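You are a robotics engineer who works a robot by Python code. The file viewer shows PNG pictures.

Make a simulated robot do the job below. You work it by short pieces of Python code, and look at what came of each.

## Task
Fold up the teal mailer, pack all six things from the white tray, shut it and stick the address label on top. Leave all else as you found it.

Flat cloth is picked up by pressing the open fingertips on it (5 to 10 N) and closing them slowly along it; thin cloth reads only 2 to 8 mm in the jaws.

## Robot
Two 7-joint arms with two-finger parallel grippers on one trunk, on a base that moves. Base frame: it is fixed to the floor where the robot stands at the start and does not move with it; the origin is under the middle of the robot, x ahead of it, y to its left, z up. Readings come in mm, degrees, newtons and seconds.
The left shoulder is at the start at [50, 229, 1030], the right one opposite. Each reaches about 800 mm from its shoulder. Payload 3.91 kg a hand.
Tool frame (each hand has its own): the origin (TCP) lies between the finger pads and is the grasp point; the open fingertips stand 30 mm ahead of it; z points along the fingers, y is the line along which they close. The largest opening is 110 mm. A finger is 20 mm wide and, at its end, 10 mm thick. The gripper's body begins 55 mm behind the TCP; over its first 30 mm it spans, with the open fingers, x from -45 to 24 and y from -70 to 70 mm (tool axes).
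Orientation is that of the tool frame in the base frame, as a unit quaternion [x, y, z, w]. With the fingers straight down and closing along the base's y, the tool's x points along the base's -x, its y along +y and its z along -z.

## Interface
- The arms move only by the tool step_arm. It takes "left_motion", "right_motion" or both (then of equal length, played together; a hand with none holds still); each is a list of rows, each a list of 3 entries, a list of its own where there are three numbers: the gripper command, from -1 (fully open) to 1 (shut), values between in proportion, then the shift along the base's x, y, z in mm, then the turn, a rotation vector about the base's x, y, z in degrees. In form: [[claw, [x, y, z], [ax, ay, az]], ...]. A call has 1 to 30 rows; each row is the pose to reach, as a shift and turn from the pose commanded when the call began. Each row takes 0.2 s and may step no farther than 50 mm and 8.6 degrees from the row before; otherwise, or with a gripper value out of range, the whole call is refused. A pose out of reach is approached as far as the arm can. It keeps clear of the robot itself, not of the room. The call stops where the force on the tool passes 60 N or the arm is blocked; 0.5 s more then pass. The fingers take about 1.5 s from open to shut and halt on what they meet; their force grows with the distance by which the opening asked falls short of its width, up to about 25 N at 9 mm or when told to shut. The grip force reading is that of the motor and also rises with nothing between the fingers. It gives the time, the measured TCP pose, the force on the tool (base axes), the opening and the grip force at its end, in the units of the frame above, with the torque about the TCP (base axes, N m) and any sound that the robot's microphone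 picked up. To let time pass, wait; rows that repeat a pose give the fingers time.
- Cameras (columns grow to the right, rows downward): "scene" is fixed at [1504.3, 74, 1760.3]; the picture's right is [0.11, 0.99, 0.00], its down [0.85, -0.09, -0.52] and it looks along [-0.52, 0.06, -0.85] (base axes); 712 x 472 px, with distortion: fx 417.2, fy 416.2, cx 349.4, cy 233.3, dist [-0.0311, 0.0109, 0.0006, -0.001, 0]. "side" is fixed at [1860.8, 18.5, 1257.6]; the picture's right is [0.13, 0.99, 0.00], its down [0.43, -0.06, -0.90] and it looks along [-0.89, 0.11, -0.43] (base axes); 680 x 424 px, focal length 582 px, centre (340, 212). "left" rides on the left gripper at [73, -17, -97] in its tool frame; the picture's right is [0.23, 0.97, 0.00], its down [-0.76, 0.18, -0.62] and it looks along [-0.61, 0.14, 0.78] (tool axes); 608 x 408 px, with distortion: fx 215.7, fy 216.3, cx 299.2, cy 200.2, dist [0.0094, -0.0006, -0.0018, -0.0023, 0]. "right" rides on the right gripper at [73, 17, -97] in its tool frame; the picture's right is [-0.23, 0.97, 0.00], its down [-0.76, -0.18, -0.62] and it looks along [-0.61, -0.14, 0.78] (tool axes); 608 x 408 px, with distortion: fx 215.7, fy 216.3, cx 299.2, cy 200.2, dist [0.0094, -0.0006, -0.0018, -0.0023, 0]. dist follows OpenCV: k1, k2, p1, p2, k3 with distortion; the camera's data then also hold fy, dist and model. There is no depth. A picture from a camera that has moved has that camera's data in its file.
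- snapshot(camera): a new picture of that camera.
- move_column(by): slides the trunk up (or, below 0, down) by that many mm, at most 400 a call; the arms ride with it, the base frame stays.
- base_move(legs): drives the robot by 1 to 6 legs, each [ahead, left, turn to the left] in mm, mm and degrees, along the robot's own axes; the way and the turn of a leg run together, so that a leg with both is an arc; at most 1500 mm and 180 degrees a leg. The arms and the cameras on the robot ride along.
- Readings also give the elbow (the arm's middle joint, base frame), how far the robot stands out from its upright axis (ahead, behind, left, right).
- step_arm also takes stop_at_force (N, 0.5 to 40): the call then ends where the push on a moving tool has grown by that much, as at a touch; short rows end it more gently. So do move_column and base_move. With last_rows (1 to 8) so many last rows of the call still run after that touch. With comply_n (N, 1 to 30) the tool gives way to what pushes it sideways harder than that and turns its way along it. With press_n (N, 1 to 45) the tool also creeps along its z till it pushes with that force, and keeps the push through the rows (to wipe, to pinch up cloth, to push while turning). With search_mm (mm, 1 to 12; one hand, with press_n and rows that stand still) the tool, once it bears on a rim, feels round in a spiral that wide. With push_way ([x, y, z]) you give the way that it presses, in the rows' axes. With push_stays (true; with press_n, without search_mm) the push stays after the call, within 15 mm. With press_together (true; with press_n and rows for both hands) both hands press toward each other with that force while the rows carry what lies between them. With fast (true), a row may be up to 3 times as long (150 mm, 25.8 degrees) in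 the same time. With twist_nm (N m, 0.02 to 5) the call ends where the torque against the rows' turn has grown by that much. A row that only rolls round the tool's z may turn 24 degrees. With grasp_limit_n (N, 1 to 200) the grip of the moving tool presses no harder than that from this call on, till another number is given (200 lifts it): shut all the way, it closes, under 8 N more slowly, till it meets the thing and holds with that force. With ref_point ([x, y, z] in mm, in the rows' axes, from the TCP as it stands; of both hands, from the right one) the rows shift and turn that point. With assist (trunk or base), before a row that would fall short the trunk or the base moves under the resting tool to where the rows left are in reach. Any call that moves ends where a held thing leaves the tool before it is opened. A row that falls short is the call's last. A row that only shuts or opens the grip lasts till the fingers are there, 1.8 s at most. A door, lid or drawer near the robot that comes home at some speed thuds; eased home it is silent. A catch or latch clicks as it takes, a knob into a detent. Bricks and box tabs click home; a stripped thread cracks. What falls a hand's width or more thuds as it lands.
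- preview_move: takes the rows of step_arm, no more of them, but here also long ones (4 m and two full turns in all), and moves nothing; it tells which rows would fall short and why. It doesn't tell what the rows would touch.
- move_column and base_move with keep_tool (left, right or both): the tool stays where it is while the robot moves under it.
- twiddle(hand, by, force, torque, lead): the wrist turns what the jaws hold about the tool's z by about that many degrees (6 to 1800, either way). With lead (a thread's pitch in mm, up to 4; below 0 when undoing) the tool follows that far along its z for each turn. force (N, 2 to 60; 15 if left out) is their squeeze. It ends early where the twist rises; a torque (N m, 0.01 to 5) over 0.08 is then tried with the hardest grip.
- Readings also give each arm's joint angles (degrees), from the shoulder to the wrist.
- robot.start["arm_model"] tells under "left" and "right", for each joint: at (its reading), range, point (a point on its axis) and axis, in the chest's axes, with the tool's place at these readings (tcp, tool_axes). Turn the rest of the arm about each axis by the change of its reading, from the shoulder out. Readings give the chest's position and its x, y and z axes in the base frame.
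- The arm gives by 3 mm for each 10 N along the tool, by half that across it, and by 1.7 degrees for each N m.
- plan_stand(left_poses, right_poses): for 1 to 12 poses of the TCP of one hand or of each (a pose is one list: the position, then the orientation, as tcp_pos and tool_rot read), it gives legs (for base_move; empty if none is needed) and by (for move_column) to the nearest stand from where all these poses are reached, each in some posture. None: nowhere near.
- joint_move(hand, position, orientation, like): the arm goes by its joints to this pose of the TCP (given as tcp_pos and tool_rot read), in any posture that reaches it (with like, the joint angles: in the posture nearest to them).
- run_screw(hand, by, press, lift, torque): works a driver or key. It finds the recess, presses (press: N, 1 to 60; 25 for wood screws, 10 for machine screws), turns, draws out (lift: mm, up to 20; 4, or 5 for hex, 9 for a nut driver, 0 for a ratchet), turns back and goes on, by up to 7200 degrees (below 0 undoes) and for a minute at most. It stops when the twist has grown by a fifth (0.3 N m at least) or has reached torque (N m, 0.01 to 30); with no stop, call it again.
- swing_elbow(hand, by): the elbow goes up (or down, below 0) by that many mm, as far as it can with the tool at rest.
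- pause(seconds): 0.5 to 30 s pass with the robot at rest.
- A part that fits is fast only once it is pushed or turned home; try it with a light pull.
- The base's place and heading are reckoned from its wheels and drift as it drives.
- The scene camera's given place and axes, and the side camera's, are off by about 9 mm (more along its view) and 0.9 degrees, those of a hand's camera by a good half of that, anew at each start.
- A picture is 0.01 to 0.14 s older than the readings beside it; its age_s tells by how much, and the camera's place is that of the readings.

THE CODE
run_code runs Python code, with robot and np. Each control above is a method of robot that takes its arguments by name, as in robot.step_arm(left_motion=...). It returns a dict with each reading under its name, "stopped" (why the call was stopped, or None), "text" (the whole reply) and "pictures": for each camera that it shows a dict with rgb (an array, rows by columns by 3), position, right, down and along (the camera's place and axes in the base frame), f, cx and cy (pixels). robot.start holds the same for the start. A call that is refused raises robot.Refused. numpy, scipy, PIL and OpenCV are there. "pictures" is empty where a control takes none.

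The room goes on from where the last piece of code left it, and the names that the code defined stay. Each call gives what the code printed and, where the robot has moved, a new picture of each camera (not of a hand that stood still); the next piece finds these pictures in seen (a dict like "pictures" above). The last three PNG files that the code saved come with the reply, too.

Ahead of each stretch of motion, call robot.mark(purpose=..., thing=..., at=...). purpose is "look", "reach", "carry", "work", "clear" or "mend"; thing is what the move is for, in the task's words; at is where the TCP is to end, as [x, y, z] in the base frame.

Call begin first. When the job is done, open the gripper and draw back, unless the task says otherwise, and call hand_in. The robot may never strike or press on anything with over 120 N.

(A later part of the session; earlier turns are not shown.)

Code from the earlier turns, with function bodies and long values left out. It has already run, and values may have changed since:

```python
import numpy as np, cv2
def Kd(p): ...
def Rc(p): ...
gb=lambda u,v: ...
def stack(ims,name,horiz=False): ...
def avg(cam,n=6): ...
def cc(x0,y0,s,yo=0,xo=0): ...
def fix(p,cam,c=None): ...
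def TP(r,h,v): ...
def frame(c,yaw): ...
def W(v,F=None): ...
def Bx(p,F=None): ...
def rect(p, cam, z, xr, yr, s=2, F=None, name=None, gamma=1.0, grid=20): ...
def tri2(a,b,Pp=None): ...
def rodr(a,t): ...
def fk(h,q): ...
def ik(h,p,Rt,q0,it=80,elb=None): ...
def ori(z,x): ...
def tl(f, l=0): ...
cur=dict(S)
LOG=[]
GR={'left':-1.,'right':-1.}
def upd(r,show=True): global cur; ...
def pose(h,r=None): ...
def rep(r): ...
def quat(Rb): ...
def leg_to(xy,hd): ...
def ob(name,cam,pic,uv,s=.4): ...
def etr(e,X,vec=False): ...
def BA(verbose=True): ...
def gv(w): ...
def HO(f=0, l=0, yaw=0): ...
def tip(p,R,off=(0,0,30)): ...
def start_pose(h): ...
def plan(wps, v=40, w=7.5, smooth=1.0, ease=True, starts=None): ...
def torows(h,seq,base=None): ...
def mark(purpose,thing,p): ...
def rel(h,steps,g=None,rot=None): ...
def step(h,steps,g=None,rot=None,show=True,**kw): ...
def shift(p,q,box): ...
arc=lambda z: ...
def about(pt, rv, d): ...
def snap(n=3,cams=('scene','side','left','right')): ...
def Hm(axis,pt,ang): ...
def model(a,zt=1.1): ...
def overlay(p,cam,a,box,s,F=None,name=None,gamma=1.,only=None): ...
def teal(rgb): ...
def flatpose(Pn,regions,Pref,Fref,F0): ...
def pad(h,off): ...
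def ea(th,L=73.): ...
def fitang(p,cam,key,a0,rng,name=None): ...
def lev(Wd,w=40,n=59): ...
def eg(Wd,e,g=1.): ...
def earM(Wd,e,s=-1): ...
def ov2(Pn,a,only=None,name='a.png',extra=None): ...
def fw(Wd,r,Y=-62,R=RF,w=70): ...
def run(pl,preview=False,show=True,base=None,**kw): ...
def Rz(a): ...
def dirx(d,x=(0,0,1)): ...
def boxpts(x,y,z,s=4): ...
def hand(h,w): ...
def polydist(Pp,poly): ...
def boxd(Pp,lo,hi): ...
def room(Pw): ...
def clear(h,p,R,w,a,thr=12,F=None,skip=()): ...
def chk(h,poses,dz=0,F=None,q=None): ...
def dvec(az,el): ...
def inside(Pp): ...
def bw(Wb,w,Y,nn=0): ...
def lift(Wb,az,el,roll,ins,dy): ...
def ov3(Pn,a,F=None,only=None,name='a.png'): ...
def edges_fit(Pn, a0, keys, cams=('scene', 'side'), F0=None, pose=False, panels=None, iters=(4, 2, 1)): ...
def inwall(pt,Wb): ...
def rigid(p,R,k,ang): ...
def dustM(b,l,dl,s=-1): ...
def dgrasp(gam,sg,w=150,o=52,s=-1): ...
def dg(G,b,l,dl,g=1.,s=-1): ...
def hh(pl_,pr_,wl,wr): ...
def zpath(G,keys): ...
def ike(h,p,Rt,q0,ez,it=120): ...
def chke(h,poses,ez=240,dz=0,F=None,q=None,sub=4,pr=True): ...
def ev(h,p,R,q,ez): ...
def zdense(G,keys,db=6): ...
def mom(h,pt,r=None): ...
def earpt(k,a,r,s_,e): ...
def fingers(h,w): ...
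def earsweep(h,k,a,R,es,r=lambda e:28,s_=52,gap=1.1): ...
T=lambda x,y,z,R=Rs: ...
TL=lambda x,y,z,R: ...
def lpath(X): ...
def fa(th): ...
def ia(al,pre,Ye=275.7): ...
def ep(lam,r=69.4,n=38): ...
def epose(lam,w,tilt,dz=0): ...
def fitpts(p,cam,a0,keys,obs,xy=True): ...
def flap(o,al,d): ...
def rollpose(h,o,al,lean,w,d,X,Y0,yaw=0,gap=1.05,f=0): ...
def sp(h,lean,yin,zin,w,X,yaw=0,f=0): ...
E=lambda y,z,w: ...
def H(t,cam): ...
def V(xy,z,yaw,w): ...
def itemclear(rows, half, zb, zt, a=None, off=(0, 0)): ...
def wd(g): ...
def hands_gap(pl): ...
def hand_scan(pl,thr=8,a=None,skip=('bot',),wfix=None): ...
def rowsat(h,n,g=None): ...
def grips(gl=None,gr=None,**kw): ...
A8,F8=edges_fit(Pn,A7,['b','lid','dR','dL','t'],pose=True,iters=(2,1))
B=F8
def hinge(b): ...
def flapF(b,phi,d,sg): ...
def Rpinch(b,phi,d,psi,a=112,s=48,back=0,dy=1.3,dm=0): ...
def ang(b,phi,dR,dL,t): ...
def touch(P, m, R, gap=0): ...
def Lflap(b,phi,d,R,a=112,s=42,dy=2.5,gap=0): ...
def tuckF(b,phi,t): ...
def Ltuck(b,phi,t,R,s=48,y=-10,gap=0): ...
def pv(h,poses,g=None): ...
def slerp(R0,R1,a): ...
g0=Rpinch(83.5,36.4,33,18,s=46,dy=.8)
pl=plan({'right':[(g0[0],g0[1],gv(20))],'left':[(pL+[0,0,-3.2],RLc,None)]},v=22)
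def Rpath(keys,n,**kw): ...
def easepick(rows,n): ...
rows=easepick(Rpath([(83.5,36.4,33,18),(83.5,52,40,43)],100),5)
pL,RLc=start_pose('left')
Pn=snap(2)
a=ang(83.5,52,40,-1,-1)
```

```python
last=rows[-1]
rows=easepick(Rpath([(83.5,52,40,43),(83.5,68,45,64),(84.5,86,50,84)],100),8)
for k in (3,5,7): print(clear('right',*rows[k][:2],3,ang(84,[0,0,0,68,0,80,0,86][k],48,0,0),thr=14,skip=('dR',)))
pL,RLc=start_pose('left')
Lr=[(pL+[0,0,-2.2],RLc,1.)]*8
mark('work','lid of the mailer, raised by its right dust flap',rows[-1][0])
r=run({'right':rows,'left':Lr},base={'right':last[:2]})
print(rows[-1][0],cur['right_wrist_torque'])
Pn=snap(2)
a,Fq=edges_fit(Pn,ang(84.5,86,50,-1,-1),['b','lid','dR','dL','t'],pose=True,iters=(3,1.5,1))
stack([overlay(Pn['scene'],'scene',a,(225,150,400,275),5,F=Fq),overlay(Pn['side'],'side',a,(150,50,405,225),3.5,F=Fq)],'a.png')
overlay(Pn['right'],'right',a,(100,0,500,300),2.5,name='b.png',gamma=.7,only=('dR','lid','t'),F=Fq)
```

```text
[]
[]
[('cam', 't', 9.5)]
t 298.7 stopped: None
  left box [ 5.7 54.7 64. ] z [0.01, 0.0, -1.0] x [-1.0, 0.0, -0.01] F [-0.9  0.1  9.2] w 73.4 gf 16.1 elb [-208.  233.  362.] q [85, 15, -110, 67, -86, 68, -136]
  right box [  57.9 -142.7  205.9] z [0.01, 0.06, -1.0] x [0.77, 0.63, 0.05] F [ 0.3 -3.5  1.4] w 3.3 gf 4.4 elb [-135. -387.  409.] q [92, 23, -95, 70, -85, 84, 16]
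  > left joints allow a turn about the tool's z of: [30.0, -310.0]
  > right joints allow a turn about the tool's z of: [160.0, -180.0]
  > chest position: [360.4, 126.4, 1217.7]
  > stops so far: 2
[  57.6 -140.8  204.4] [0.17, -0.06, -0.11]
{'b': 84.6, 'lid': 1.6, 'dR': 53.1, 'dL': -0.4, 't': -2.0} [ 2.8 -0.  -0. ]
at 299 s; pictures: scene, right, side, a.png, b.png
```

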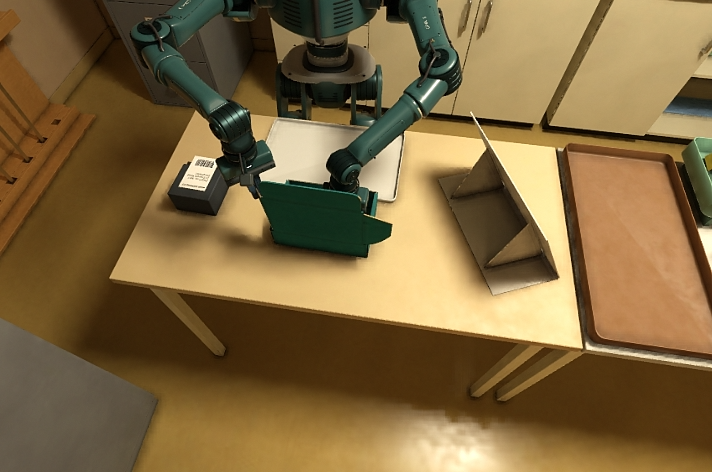

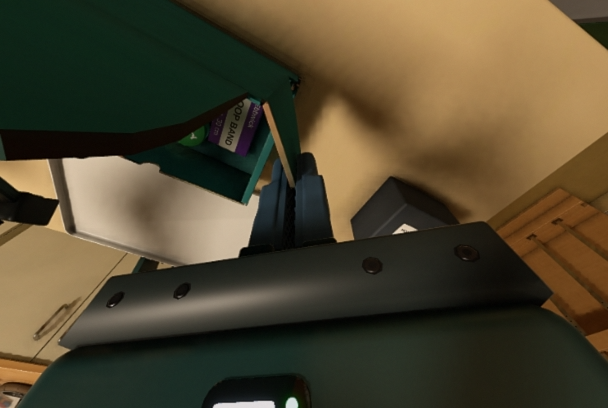

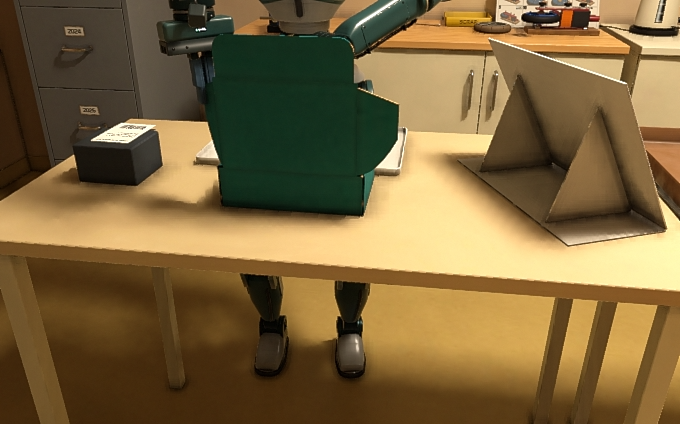

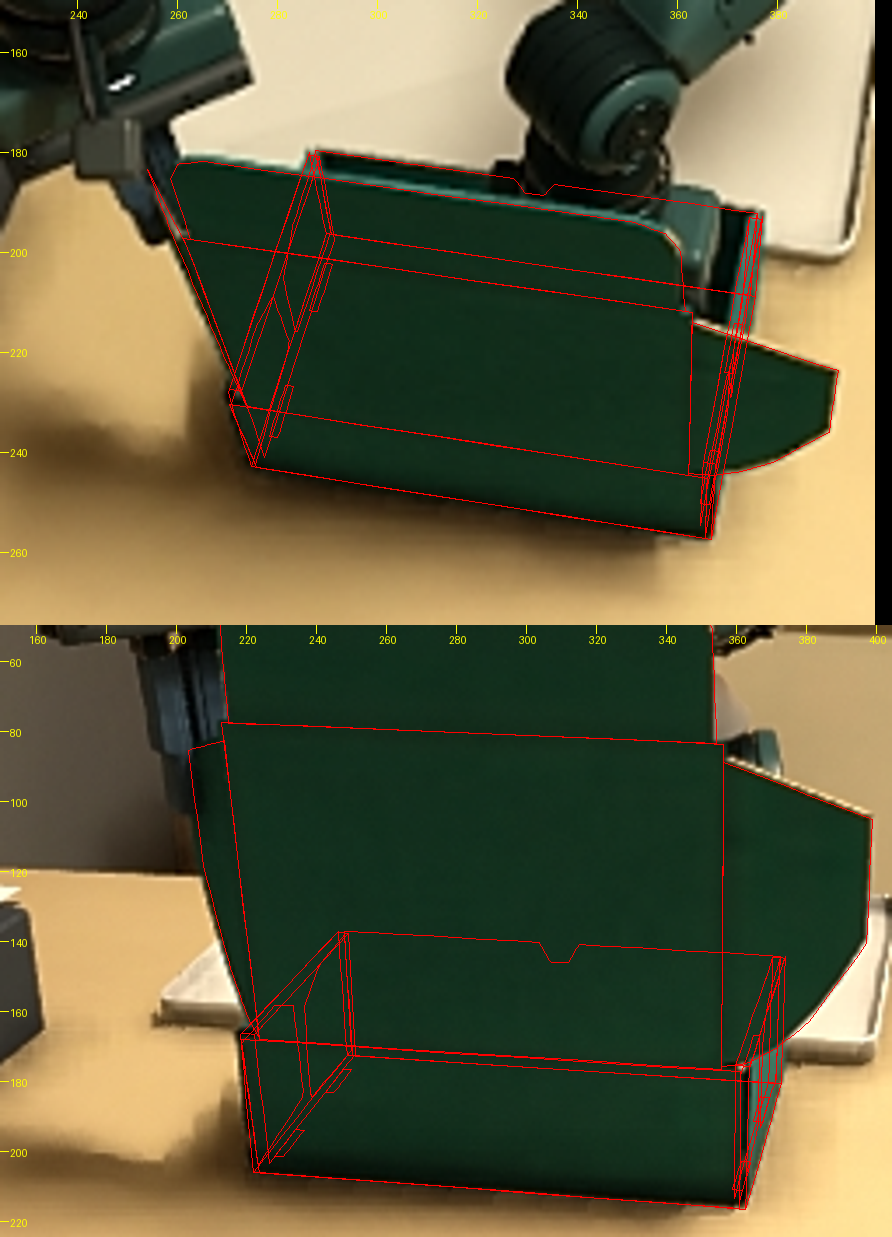

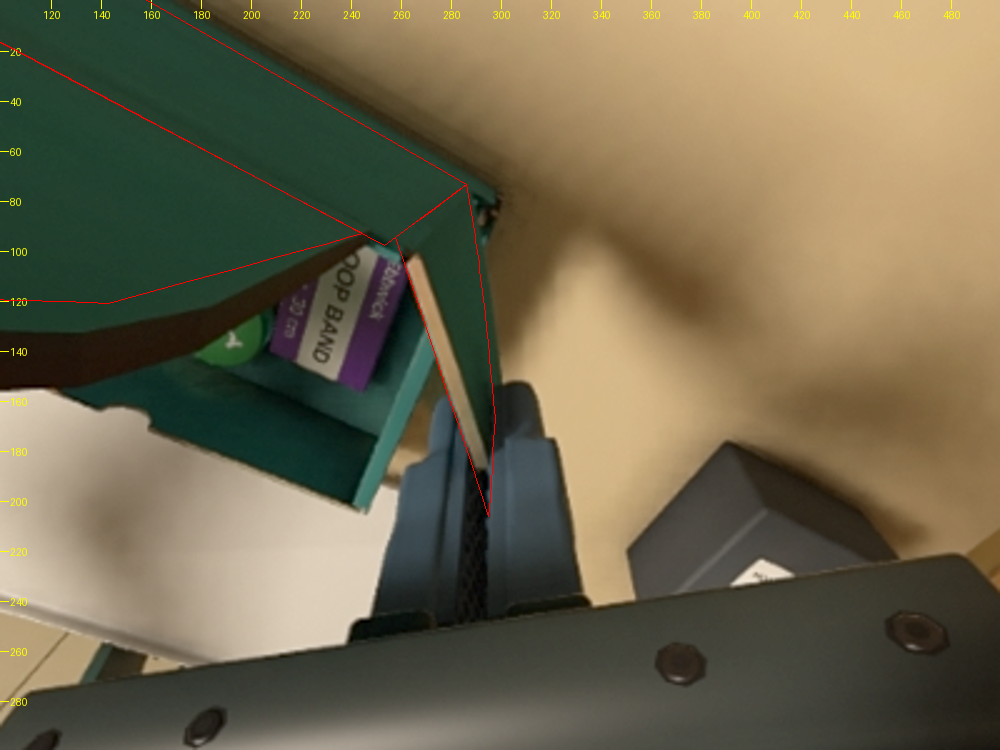

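```python
last=rows[-1]
lastR=(last[0]+[0,-1.6,0],last[1],1.)
mark('work','right dust flap, held firmly',lastR[0])
r=run({'right':[lastR]},base={'right':last[:2]},grasp_limit_n=200)
print(cur['right_wrist_torque'])
def toolpt(h,uv,x=10):
    q=fix(Pn[h],h);K,d=Kd(q);xy=cv2.undistortPoints(np.array([[uv]],float),K,np.array(d))[0,0];ray=Rc(q).T@np.r_[xy,1];p,R=pose(h)
    o=R.T@(q['position']-p);v=R.T@ray;return o+v*(x-o[0])/v[0]
print('flap edge enters pad at',toolpt('right',(293,186)),'tip',toolpt('right',(301,152)))
RLf=HO(12,-40,45);pL,RLc=start_pose('left')
def Lt(tp,a,w): R=slerp(HO(0,0,0),RLf,a);return (tip(tp,R),R,gv(w))
Lw=[Lt((5.5,54.5,62),0,81),Lt((5,60,102),0.05,70),Lt((5,135,140),.45,30),Lt((40,200,172),.85,0),Lt((76,196,184),1,0),Lflap(89,100,-12,RLf,s=48)+(1.,)]
Rk=[(84.5,86,50,84)]*3+[(86,92,52,84),(88,98,55,84),(89,100,56,84)]
Rw=[Rpinch(*k,s=46,dy=-.8)+(1.,) for k in Rk]
g_=GR['left'];GR['left']=gv(81)
pl=plan({'left':Lw,'right':Rw},v=[30,38,44,42,34,26],starts={'right':lastR[:2],'left':(pL+[0,0,-4.5],RLc)});GR['left']=g_
def Rstate(p):
    ks=np.array(Rk);ps=np.array([w[0] for w in Rw]);return [np.interp(-p[0],-ps[2:,0],ks[2:,j]) for j in range(3)]
for i,((p,R,g),(pr,_,_)) in enumerate(zip(pl['left'],pl['right'])):
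    b,phi,d=Rstate(pr);print(i,p.round(),round(phi),clear('left',p,R,wd(g)+(15 if 2<i<9 else 0),ang(b,phi,d,0,0),thr=14,skip=('bot',)))
print(hands_gap(pl))
```

```text
t 299.4 stopped: None
  left box [ 5.7 54.7 64. ] z [0.01, 0.0, -1.0] x [-1.0, 0.0, -0.01] F [-0.1 -1.1  8.5] w 73.4 gf 15.9 elb [-208.  233.  362.] q [85, 15, -110, 67, -86, 68, -136]
  right box [  55.9 -143.3  205.7] z [0.01, 0.06, -1.0] x [0.77, 0.64, 0.05] F [ 0.2 -2.   1.4] w 2.4 gf 25.3 elb [-136. -388.  409.] q [92, 24, -95, 71, -85, 84, 15]
  > right joints allow a turn about the tool's z of: [160.0, -180.0]
  > chest position: [360.4, 126.4, 1217.7]
  > stops so far: 2
[0.12, 0.0, -0.07]
flap edge enters pad at [10.   2.8 -8.7] tip [10.   7.1 26.3]
0 [ 6. 55. 74.] 86 [('fp', 'efL', 13.4), ('fp', 'ebL', 9.1), ('fp', 'oL', 11.8), ('fp', 'sL', 6.4), ('fp', 'iL', 5.3)]
1 [  5.  58. 105.] 86 [('fp', 'sL', 9.7), ('fp', 'iL', 8.7)]
2 [  5.  71. 130.] 86 []
3 [  5.  93. 146.] 86 []
4 [  5. 118. 157.] 86 []
5 [  7. 142. 167.] 86 []
6 [ 14. 165. 176.] 88 []
7 [ 23. 187. 185.] 89 []
8 [ 35. 205. 193.] 92 []
9 [ 53. 213. 201.] 95 []
10 [ 70. 203. 208.] 98 [('fp', 'dL', 3.8), ('fm', 'dL', 3.8)]
11 [ 78. 188. 211.] 100 [('fp', 'dL', 6.1), ('fm', 'dL', 13.4)]
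12 [ 80. 180. 213.] 100 [('fp', 'dL', 8.0)]
[102, 100, 110, 138, 165, 189, 215, 242, 251, 263, 261, 252, 244]
at 299 s; pictures: scene, side
```

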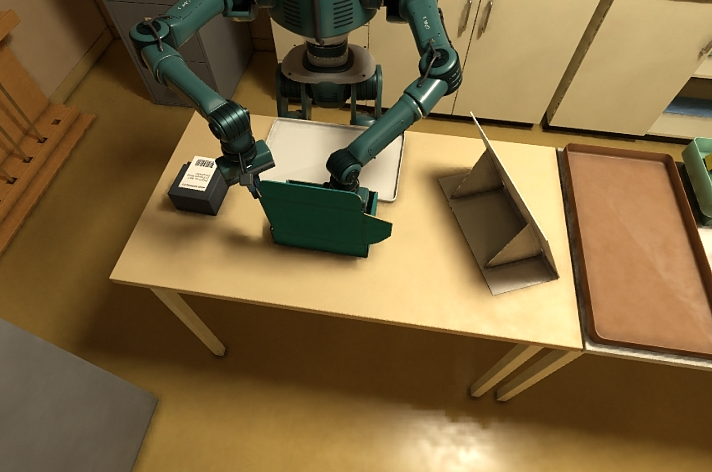

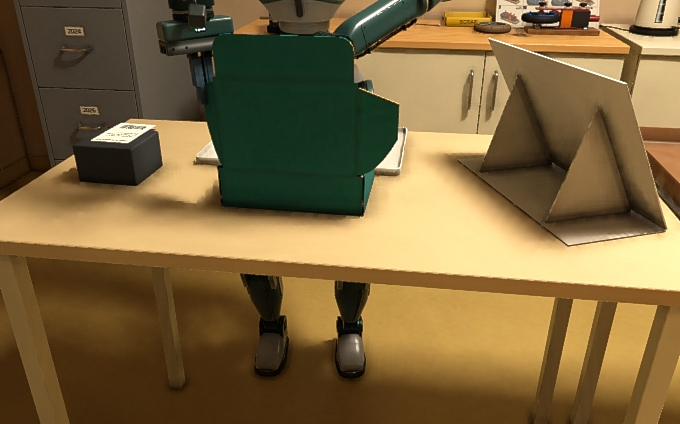

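```python
Lw=[Lt((5.5,54.5,62),0,81),Lt((5,58,102),0.05,70),Lt((5,135,140),.45,26),Lt((38,208,172),.85,0),Lt((80,208,184),1,0),Lflap(89,100,-14,RLf,s=48)+(1.,)]
GR['left']=gv(81)
pl=plan({'left':Lw,'right':Rw},v=[30,38,44,42,34,26],starts={'right':lastR[:2],'left':(pL,RLc)})
for i,((p,R,g),(pr,_,_)) in enumerate(zip(pl['left'],pl['right'])):
    b,phi,d=Rstate(pr);c=clear('left',p,R,wd(g)+(15 if 2<i<9 else 0),ang(b,phi,d,0,0),thr=12,skip=('bot',))
    if c and i>1: print(i,p.round(),round(phi),c)
pl={'left':[(pL,RLc,1.),(pL,RLc,gv(81))]+pl['left'],'right':[lastR]*2+pl['right']}
bs={'right':lastR[:2],'left':(pL+[0,0,-4.3],RLc)}
r=run(pl,preview=True,base=bs)
if 'every row' in r['text']:
    mark('reach','left dust flap of the mailer',pl['left'][-1][0])
    r=run(pl,base=bs,grasp_limit_n=200);lastR=pl['right'][-1];lastL=pl['left'][-1]
    print(lastL[0],lastR[0],cur['right_wrist_torque'])
    Pn=snap(2)
    a,Fq=edges_fit(Pn,ang(89,100,56,-1,-1),['b','lid','dR','dL','t'],pose=True,iters=(3,1.5,1))
    stack([overlay(Pn['scene'],'scene',a,(225,150,420,275),4.5,F=Fq),overlay(Pn['side'],'side',a,(150,30,430,225),3.2,F=Fq)],'a.png')
    stack([overlay(Pn[c],c,a,(0,0,608,300),1.7,gamma=.7,F=Fq) for c in('left','right')],'b.png')
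```

```text
10 [ 77. 207. 209.] 99 [('fp', 'dL', 11.4)]
11 [ 80. 189. 212.] 100 [('fp', 'dL', 8.9)]
12 [ 81. 180. 213.] 100 [('fp', 'dL', 9.1)]
15 every row is in reach
t 303.0 stopped: None
  left box [ 82.  189.2 211.3] z [0.16, -0.63, -0.76] x [-0.73, -0.6, 0.34] F [ 0.  14.  -2.3] w 0.2 gf 19.8 elb [-248.  310.  374.] q [85, 31, -87, 43, -54, 76, -136]
  right box [  16.9 -143.8  193.4] z [0.26, 0.05, -0.96] x [0.81, 0.53, 0.25] F [ -1.1 -12.5   2.6] w 2.4 gf 24.9 elb [-143. -431.  414.] q [94, 31, -99, 95, -101, 76, 41]
  > left joints allow a turn about the tool's z of: [30.0, -320.0]
  > right joints allow a turn about the tool's z of: [130.0, -210.0]
  > chest position: [361.4, 125.5, 1218.1]
  > stops so far: 2
[ 81.4 179.7 213. ] [  18.4 -138.4  193.7] [0.2, -0.08, -0.46]
{'b': 87.4, 'lid': 10.8, 'dR': 55.7, 'dL': 2.0, 't': 4.9} [ 5.2 -3.8 -9.3]
at 303 s; pictures: scene, right, left, side, a.png, b.png
```

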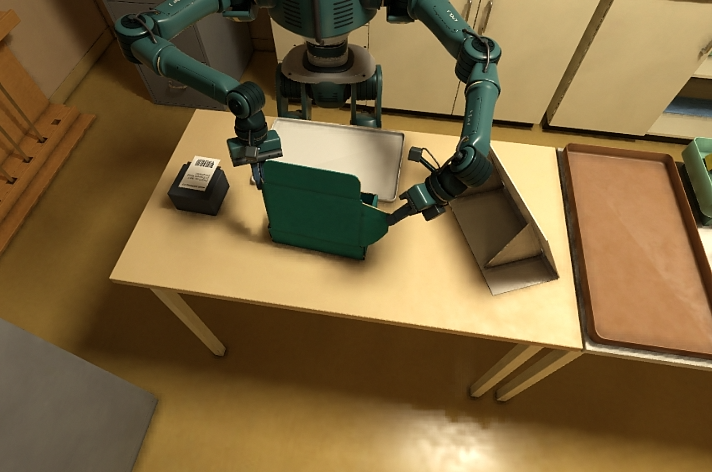

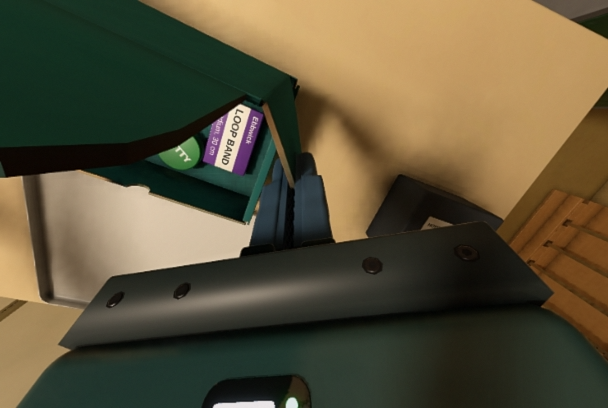

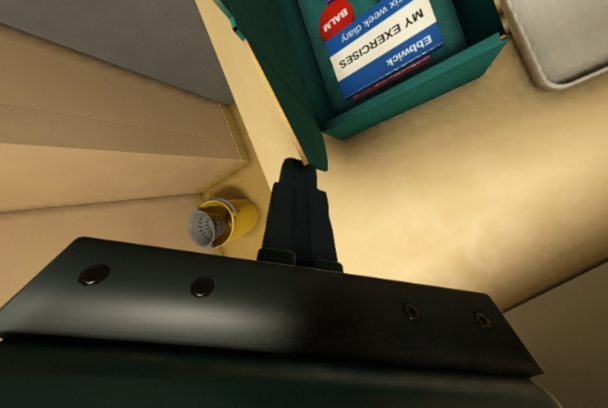

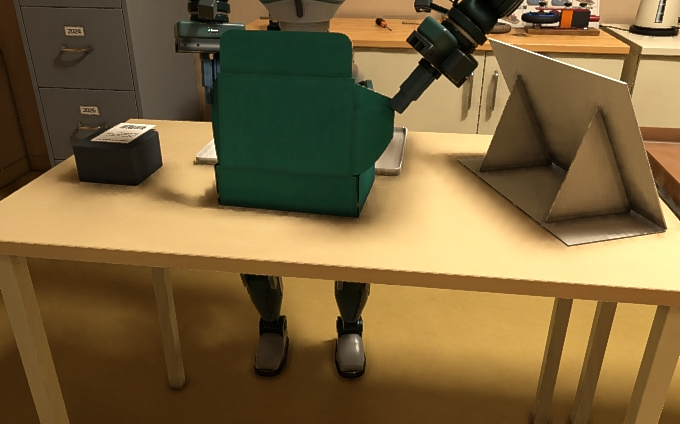

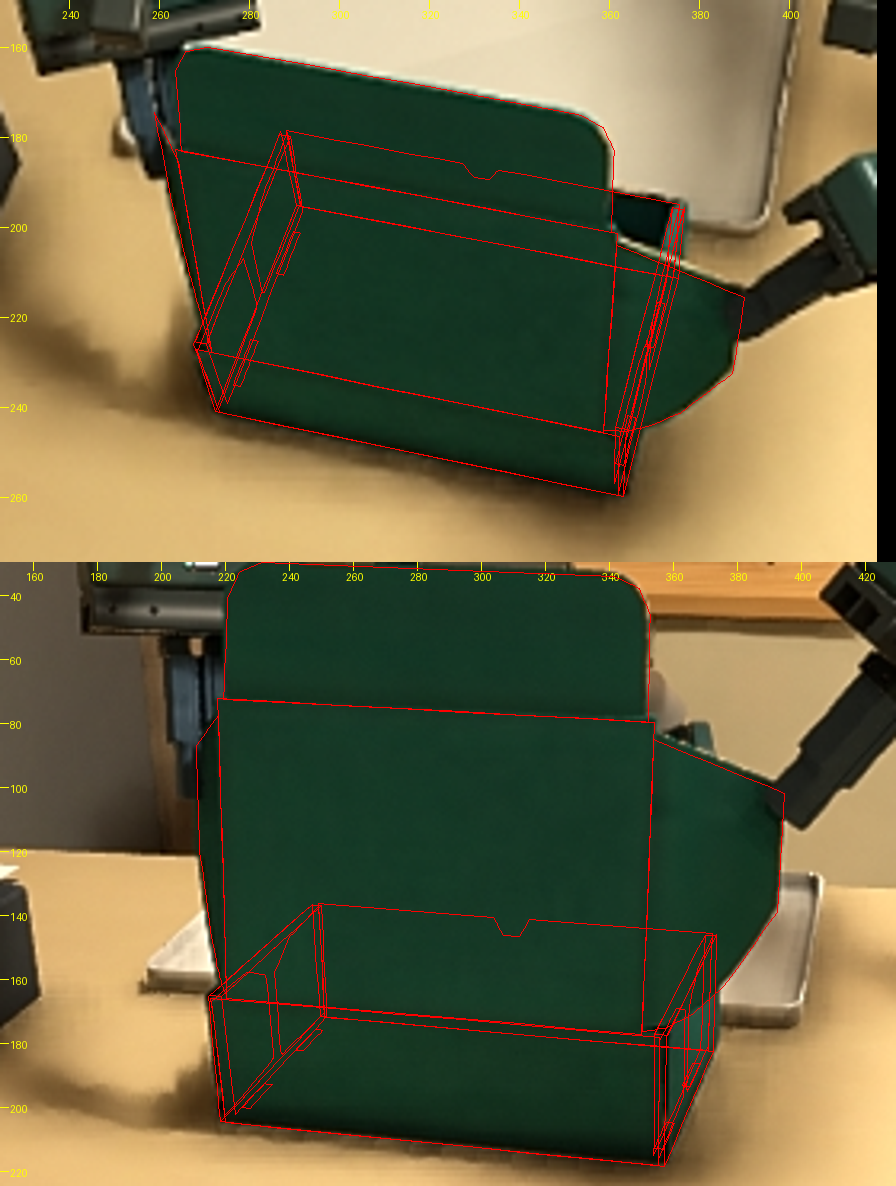

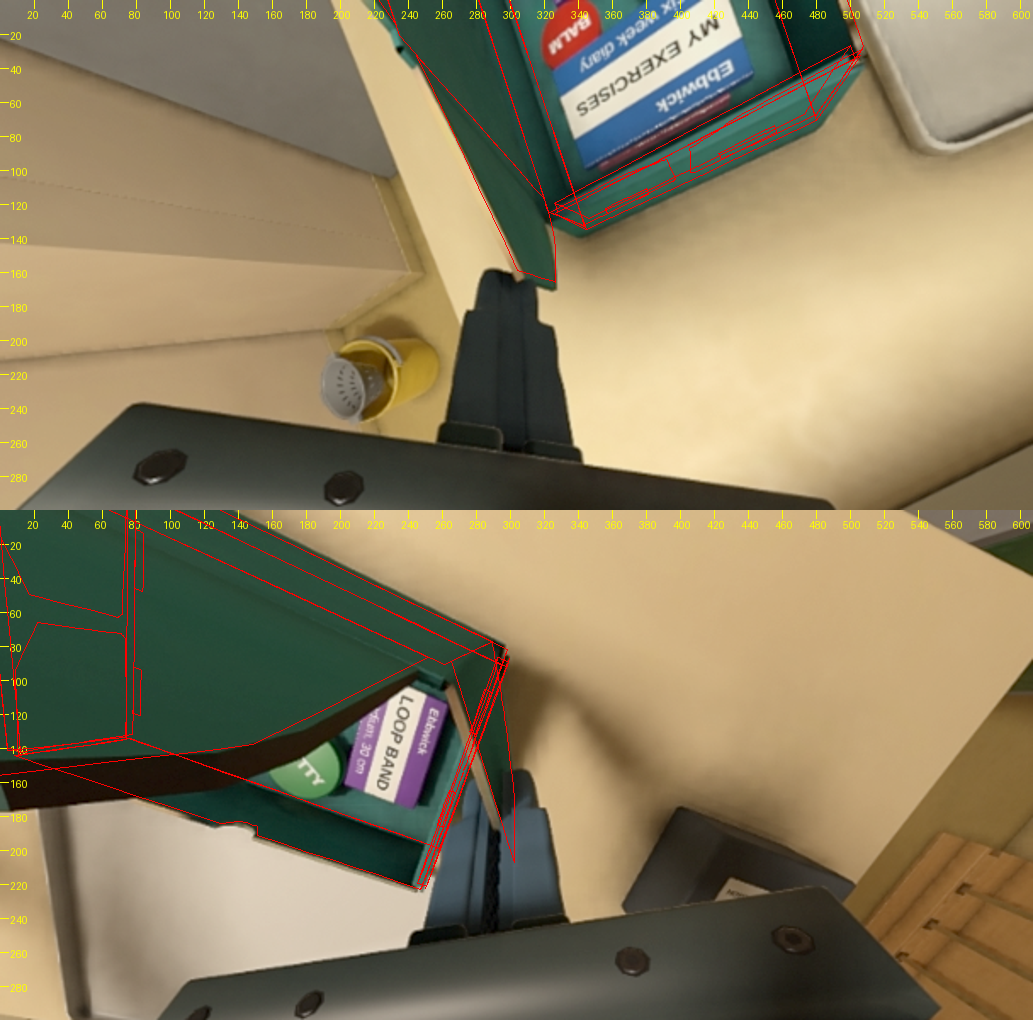

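```python
pl=plan({'left':[(np.array([83,198,214.]),RLf,1.),(np.array([96,198,213.]),RLf,1.)]},v=14,starts={'left':lastL[:2]})
mark('mend','left dust flap of the mailer',pl['left'][-1][0])
r=run(pl,base={'left':lastL[:2]});lastL=pl['left'][-1]
print(cur['right_wrist_torque'])
Pn=snap(3)
a,Fq=edges_fit(Pn,ang(88,99,56,-1,-1),['b','lid','dR','dL','t'],pose=True,iters=(3,1.5,1))
stack([overlay(Pn['scene'],'scene',a,(225,150,420,275),4.5,F=Fq),overlay(Pn['side'],'side',a,(150,20,430,225),3.2,F=Fq)],'a.png')
stack([overlay(Pn[c],c,a,(0,0,608,300),1.9,gamma=.6,F=Fq) for c in('left','right')],'b.png')
```

```text
t 304.1 stopped: None
  left box [ 94.8 198.  211.9] z [0.15, -0.64, -0.75] x [-0.74, -0.58, 0.34] F [-0.3  0.5  0.2] w 0.2 gf 19.5 elb [-231.  285.  372.] q [85, 26, -86, 30, -53, 81, -143]
  right box [  18.4 -139.2  194.5] z [0.26, 0.05, -0.96] x [0.8, 0.55, 0.25] F [ 0.1 -0.6  1.1] w 2.3 gf 24.9 elb [-142. -424.  413.] q [94, 31, -99, 95, -101, 76, 40]
  > left joints allow a turn about the tool's z of: [30.0, -320.0]
  > chest position: [361.5, 125.2, 1218.1]
  > stops so far: 2
[-0.01, 0.04, -0.01]
{'b': 86.4, 'lid': 12.3, 'dR': 55.1, 'dL': -2.8, 't': 4.5} [ 1.7  1.3 -5.2]
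at 304 s; pictures: scene, right, left, side, a.png, b.png
```

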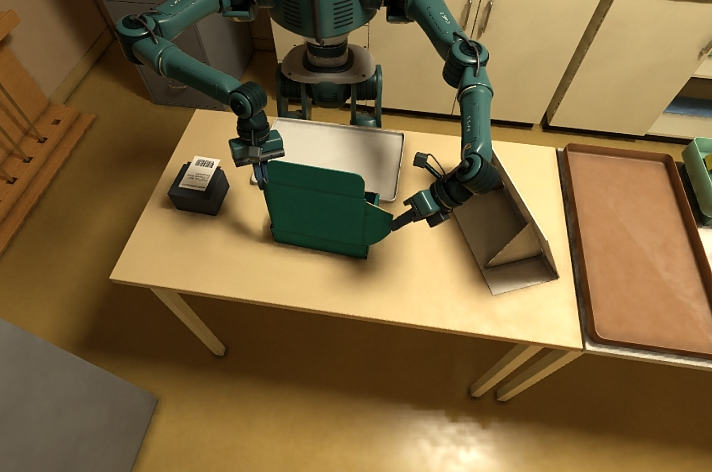

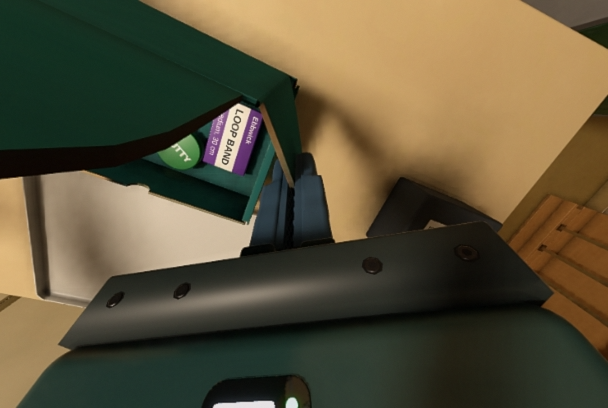

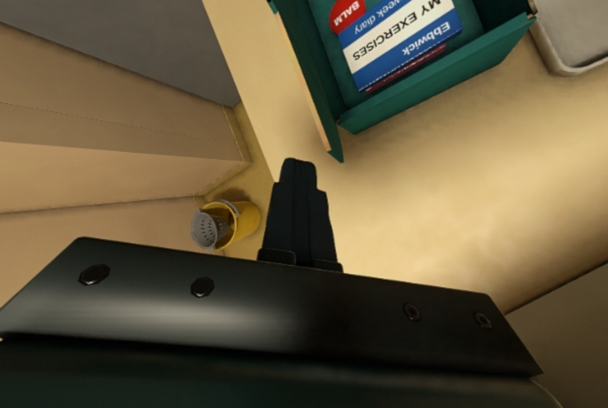

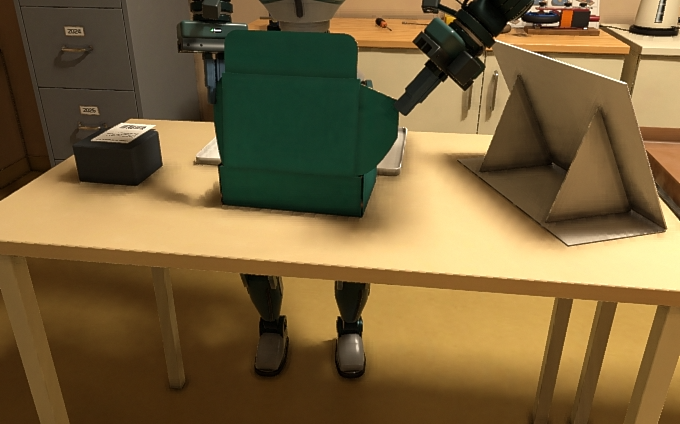

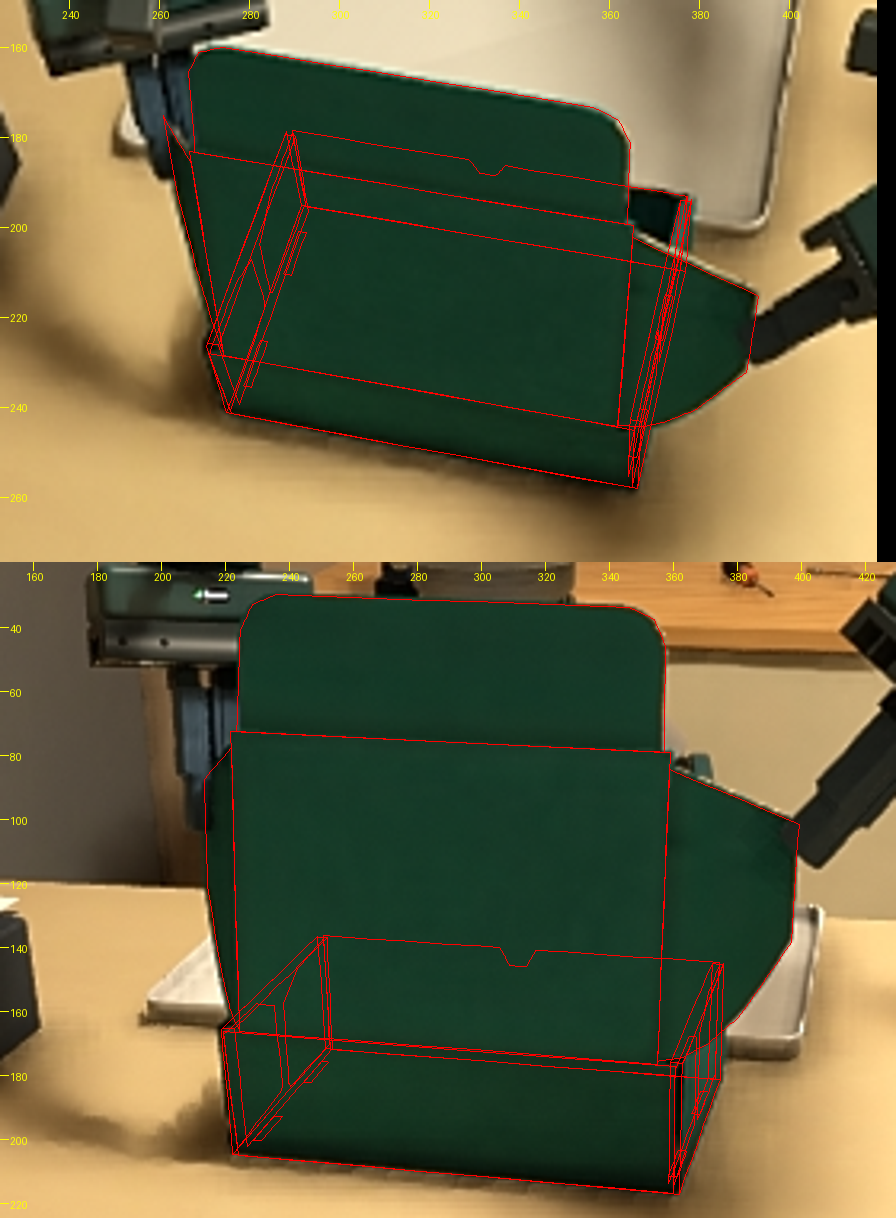

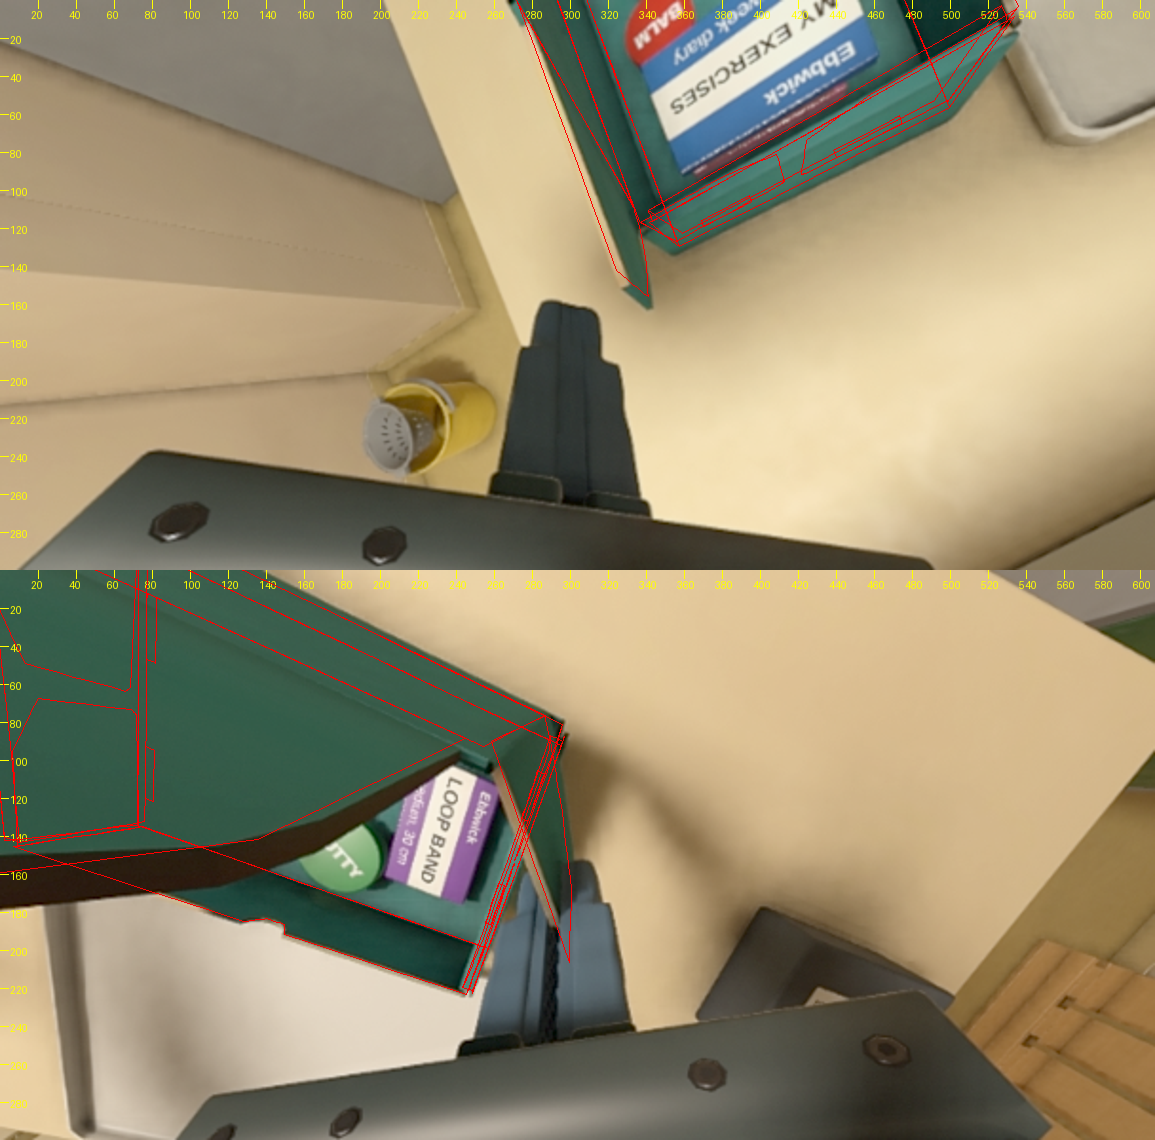

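```python
def rebase(F,*poses):
    global B
    out=[(Bx(W(p[0]),F) if False else F['R'].T@(W(p[0])-F['c']),F['R'].T@B['R']@p[1])+tuple(p[2:]) for p in poses];B=F;return out
lastL,lastR=rebase(frame(W([0.8,1.3,0]),Fq['yaw']),lastL,lastR)
RLf=lastL[1]
def flapT(b,phi,d,sg=-1):
    O,ua,s,m=flapF(b,phi,d,sg);return O,np.c_[ua,s,np.cross(ua,s)]
def Rrigid(k0,k1,ref,dy=0,dr=0):
    O0,M0=flapT(*k0);O1,M1=flapT(*k1);Q=M1@M0.T
    O0=O0+[0,1.3,0];O1=O1+[0,1.3+dy,0]+dr*M1[:,0]
    return O1+Q@(ref[0]-O0),Q@ref[1],1.
O,M=flapT(87.5,99.5,54.3);print('hand in flap frame',M.T@(lastR[0]+15*lastR[1][:,2]-O-[0,1.3,0]),(M.T@lastR[1]).round(3))
k0=(87.5,99.5,54.3);refR=lastR
N=120;Rr=[];Lr=[]
pin=Lflap(87.5,99.5,-20,RLf,s=47,dy=4)
for u in np.linspace(0,1,N+1)[1:]:
    if u<.2:
        k=k0;Lr.append((lastL[0]+(pin[0]-lastL[0])*u/.2,RLf,1.))
    else:
        v=(u-.2)/.8;k=(87.5+1.5*v,99.5+3.5*v,54.3+39.7*np.clip((v-.1)/.9,0,1));Lr.append(Lflap(k[0],k[1],-20+115*v,RLf,s=47-6*v,dy=4)+(1.,))
    Rr.append(Rrigid(k0,k,refR))
k1=k
pl={'left':easepick(Lr,11),'right':easepick(Rr,11)}
for p,R,g in pl['left'][:5]: print(p.round(),clear('left',p-[0,4,0],R,0,ang(87.5,99.5,55,-2,0),thr=14))
print(hands_gap(pl))
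bs={'left':lastL[:2],'right':lastR[:2]}
r=run(pl,preview=True,base=bs)
```

```text
hand in flap frame [111.5  47.2   1.1] [[ 0.1  0.  -1. ]
 [-1.   0.  -0.1]
 [-0.   1.   0. ]]
[ 89. 194. 213.] []
[ 88. 183. 214.] [('fp', 'dL', 10.2)]
[ 81. 181. 213.] [('fp', 'dL', 4.6), ('fm', 'dL', 13.7)]
[ 67. 181. 210.] [('fp', 'dL', 0.0), ('fm', 'dL', 0.1)]
[ 55. 178. 208.] [('fp', 'dL', 0.0), ('fm', 'dL', 0.0)]
[266, 255, 252, 245, 236, 223, 211, 204, 192, 180, 175]
11 every row is in reach
at 304 s; pictures: scene, side
```

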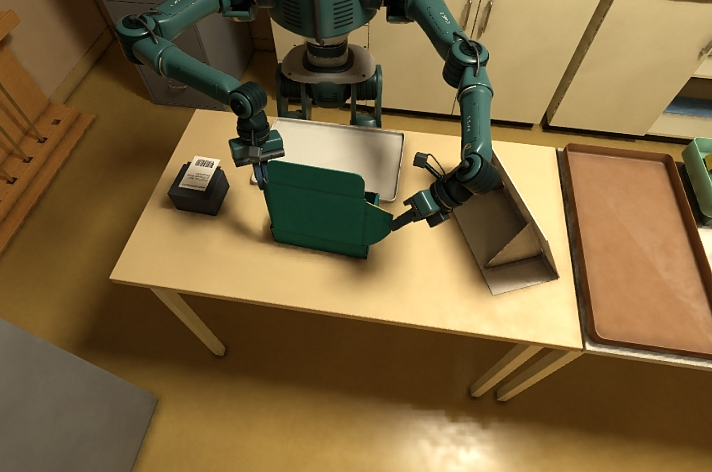

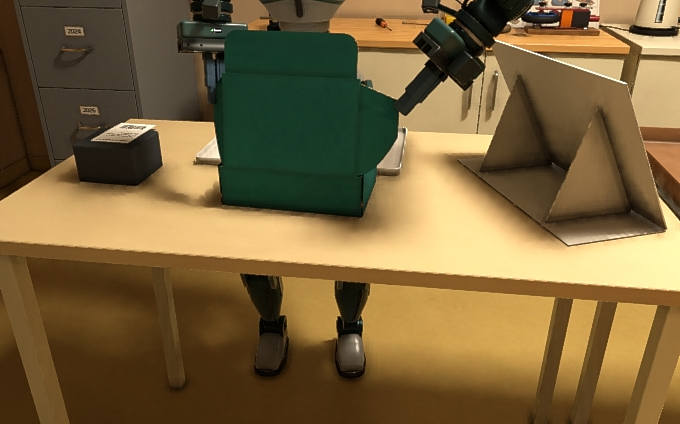

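```python
mark('work','both dust flaps of the mailer, folded in',pl['left'][-1][0])
r=run(pl,base=bs);lastL=pl['left'][-1];lastR=pl['right'][-1]
print(lastL[0],lastR[0],cur['right_wrist_torque'])
def look(a0,keys=('b','lid','dR','dL','t'),sb=(225,150,420,275),db=(150,20,430,225),cams=('left','right'),pose=True):
    global Pn
    Pn=snap(3)
    a,Fq=edges_fit(Pn,a0,list(keys),pose=pose,iters=(3,1.5,1))
    stack([overlay(Pn['scene'],'scene',a,sb,4.5,F=Fq),overlay(Pn['side'],'side',a,db,3.2,F=Fq)],'a.png')
    stack([overlay(Pn[c],c,a,(0,0,608,300),1.9,gamma=.6,F=Fq) for c in cams],'b.png')
    return a,Fq
a,Fq=look(ang(89,103,94,95,0),keys=('b','lid','t'))
```

```text
t 306.6 stopped: None
  left box [  7.4 145.5 188.6] z [0.18, -0.63, -0.76] x [-0.72, -0.61, 0.34] F [-1.   3.9  1.1] w 0.2 gf 19.5 elb [-309.  354.  372.] q [84, 45, -92, 76, -56, 61, -124]
  right box [   4.  -109.   188.4] z [0.33, -0.0, -0.94] x [0.94, -0.08, 0.33] F [-0.2 -3.9  0.9] w 2.6 gf 24.4 elb [-123. -399.  406.] q [92, 25, -98, 97, -108, 80, 89]
  > left joints allow a turn about the tool's z of: [50.0, -320.0]
  > right joints allow a turn about the tool's z of: [110.0, -260.0]
  > chest position: [361.4, 125.5, 1218.6]
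  > stops so far: 2
[  9.3 142.3 189.2] [   3.2 -107.3  187.7] [0.41, -0.09, 0.0]
{'b': 86.3, 'lid': 16.5, 't': 2.4} [-11.6  -9.1  17.1]
at 307 s; pictures: scene, right, left, side, a.png, b.png
```

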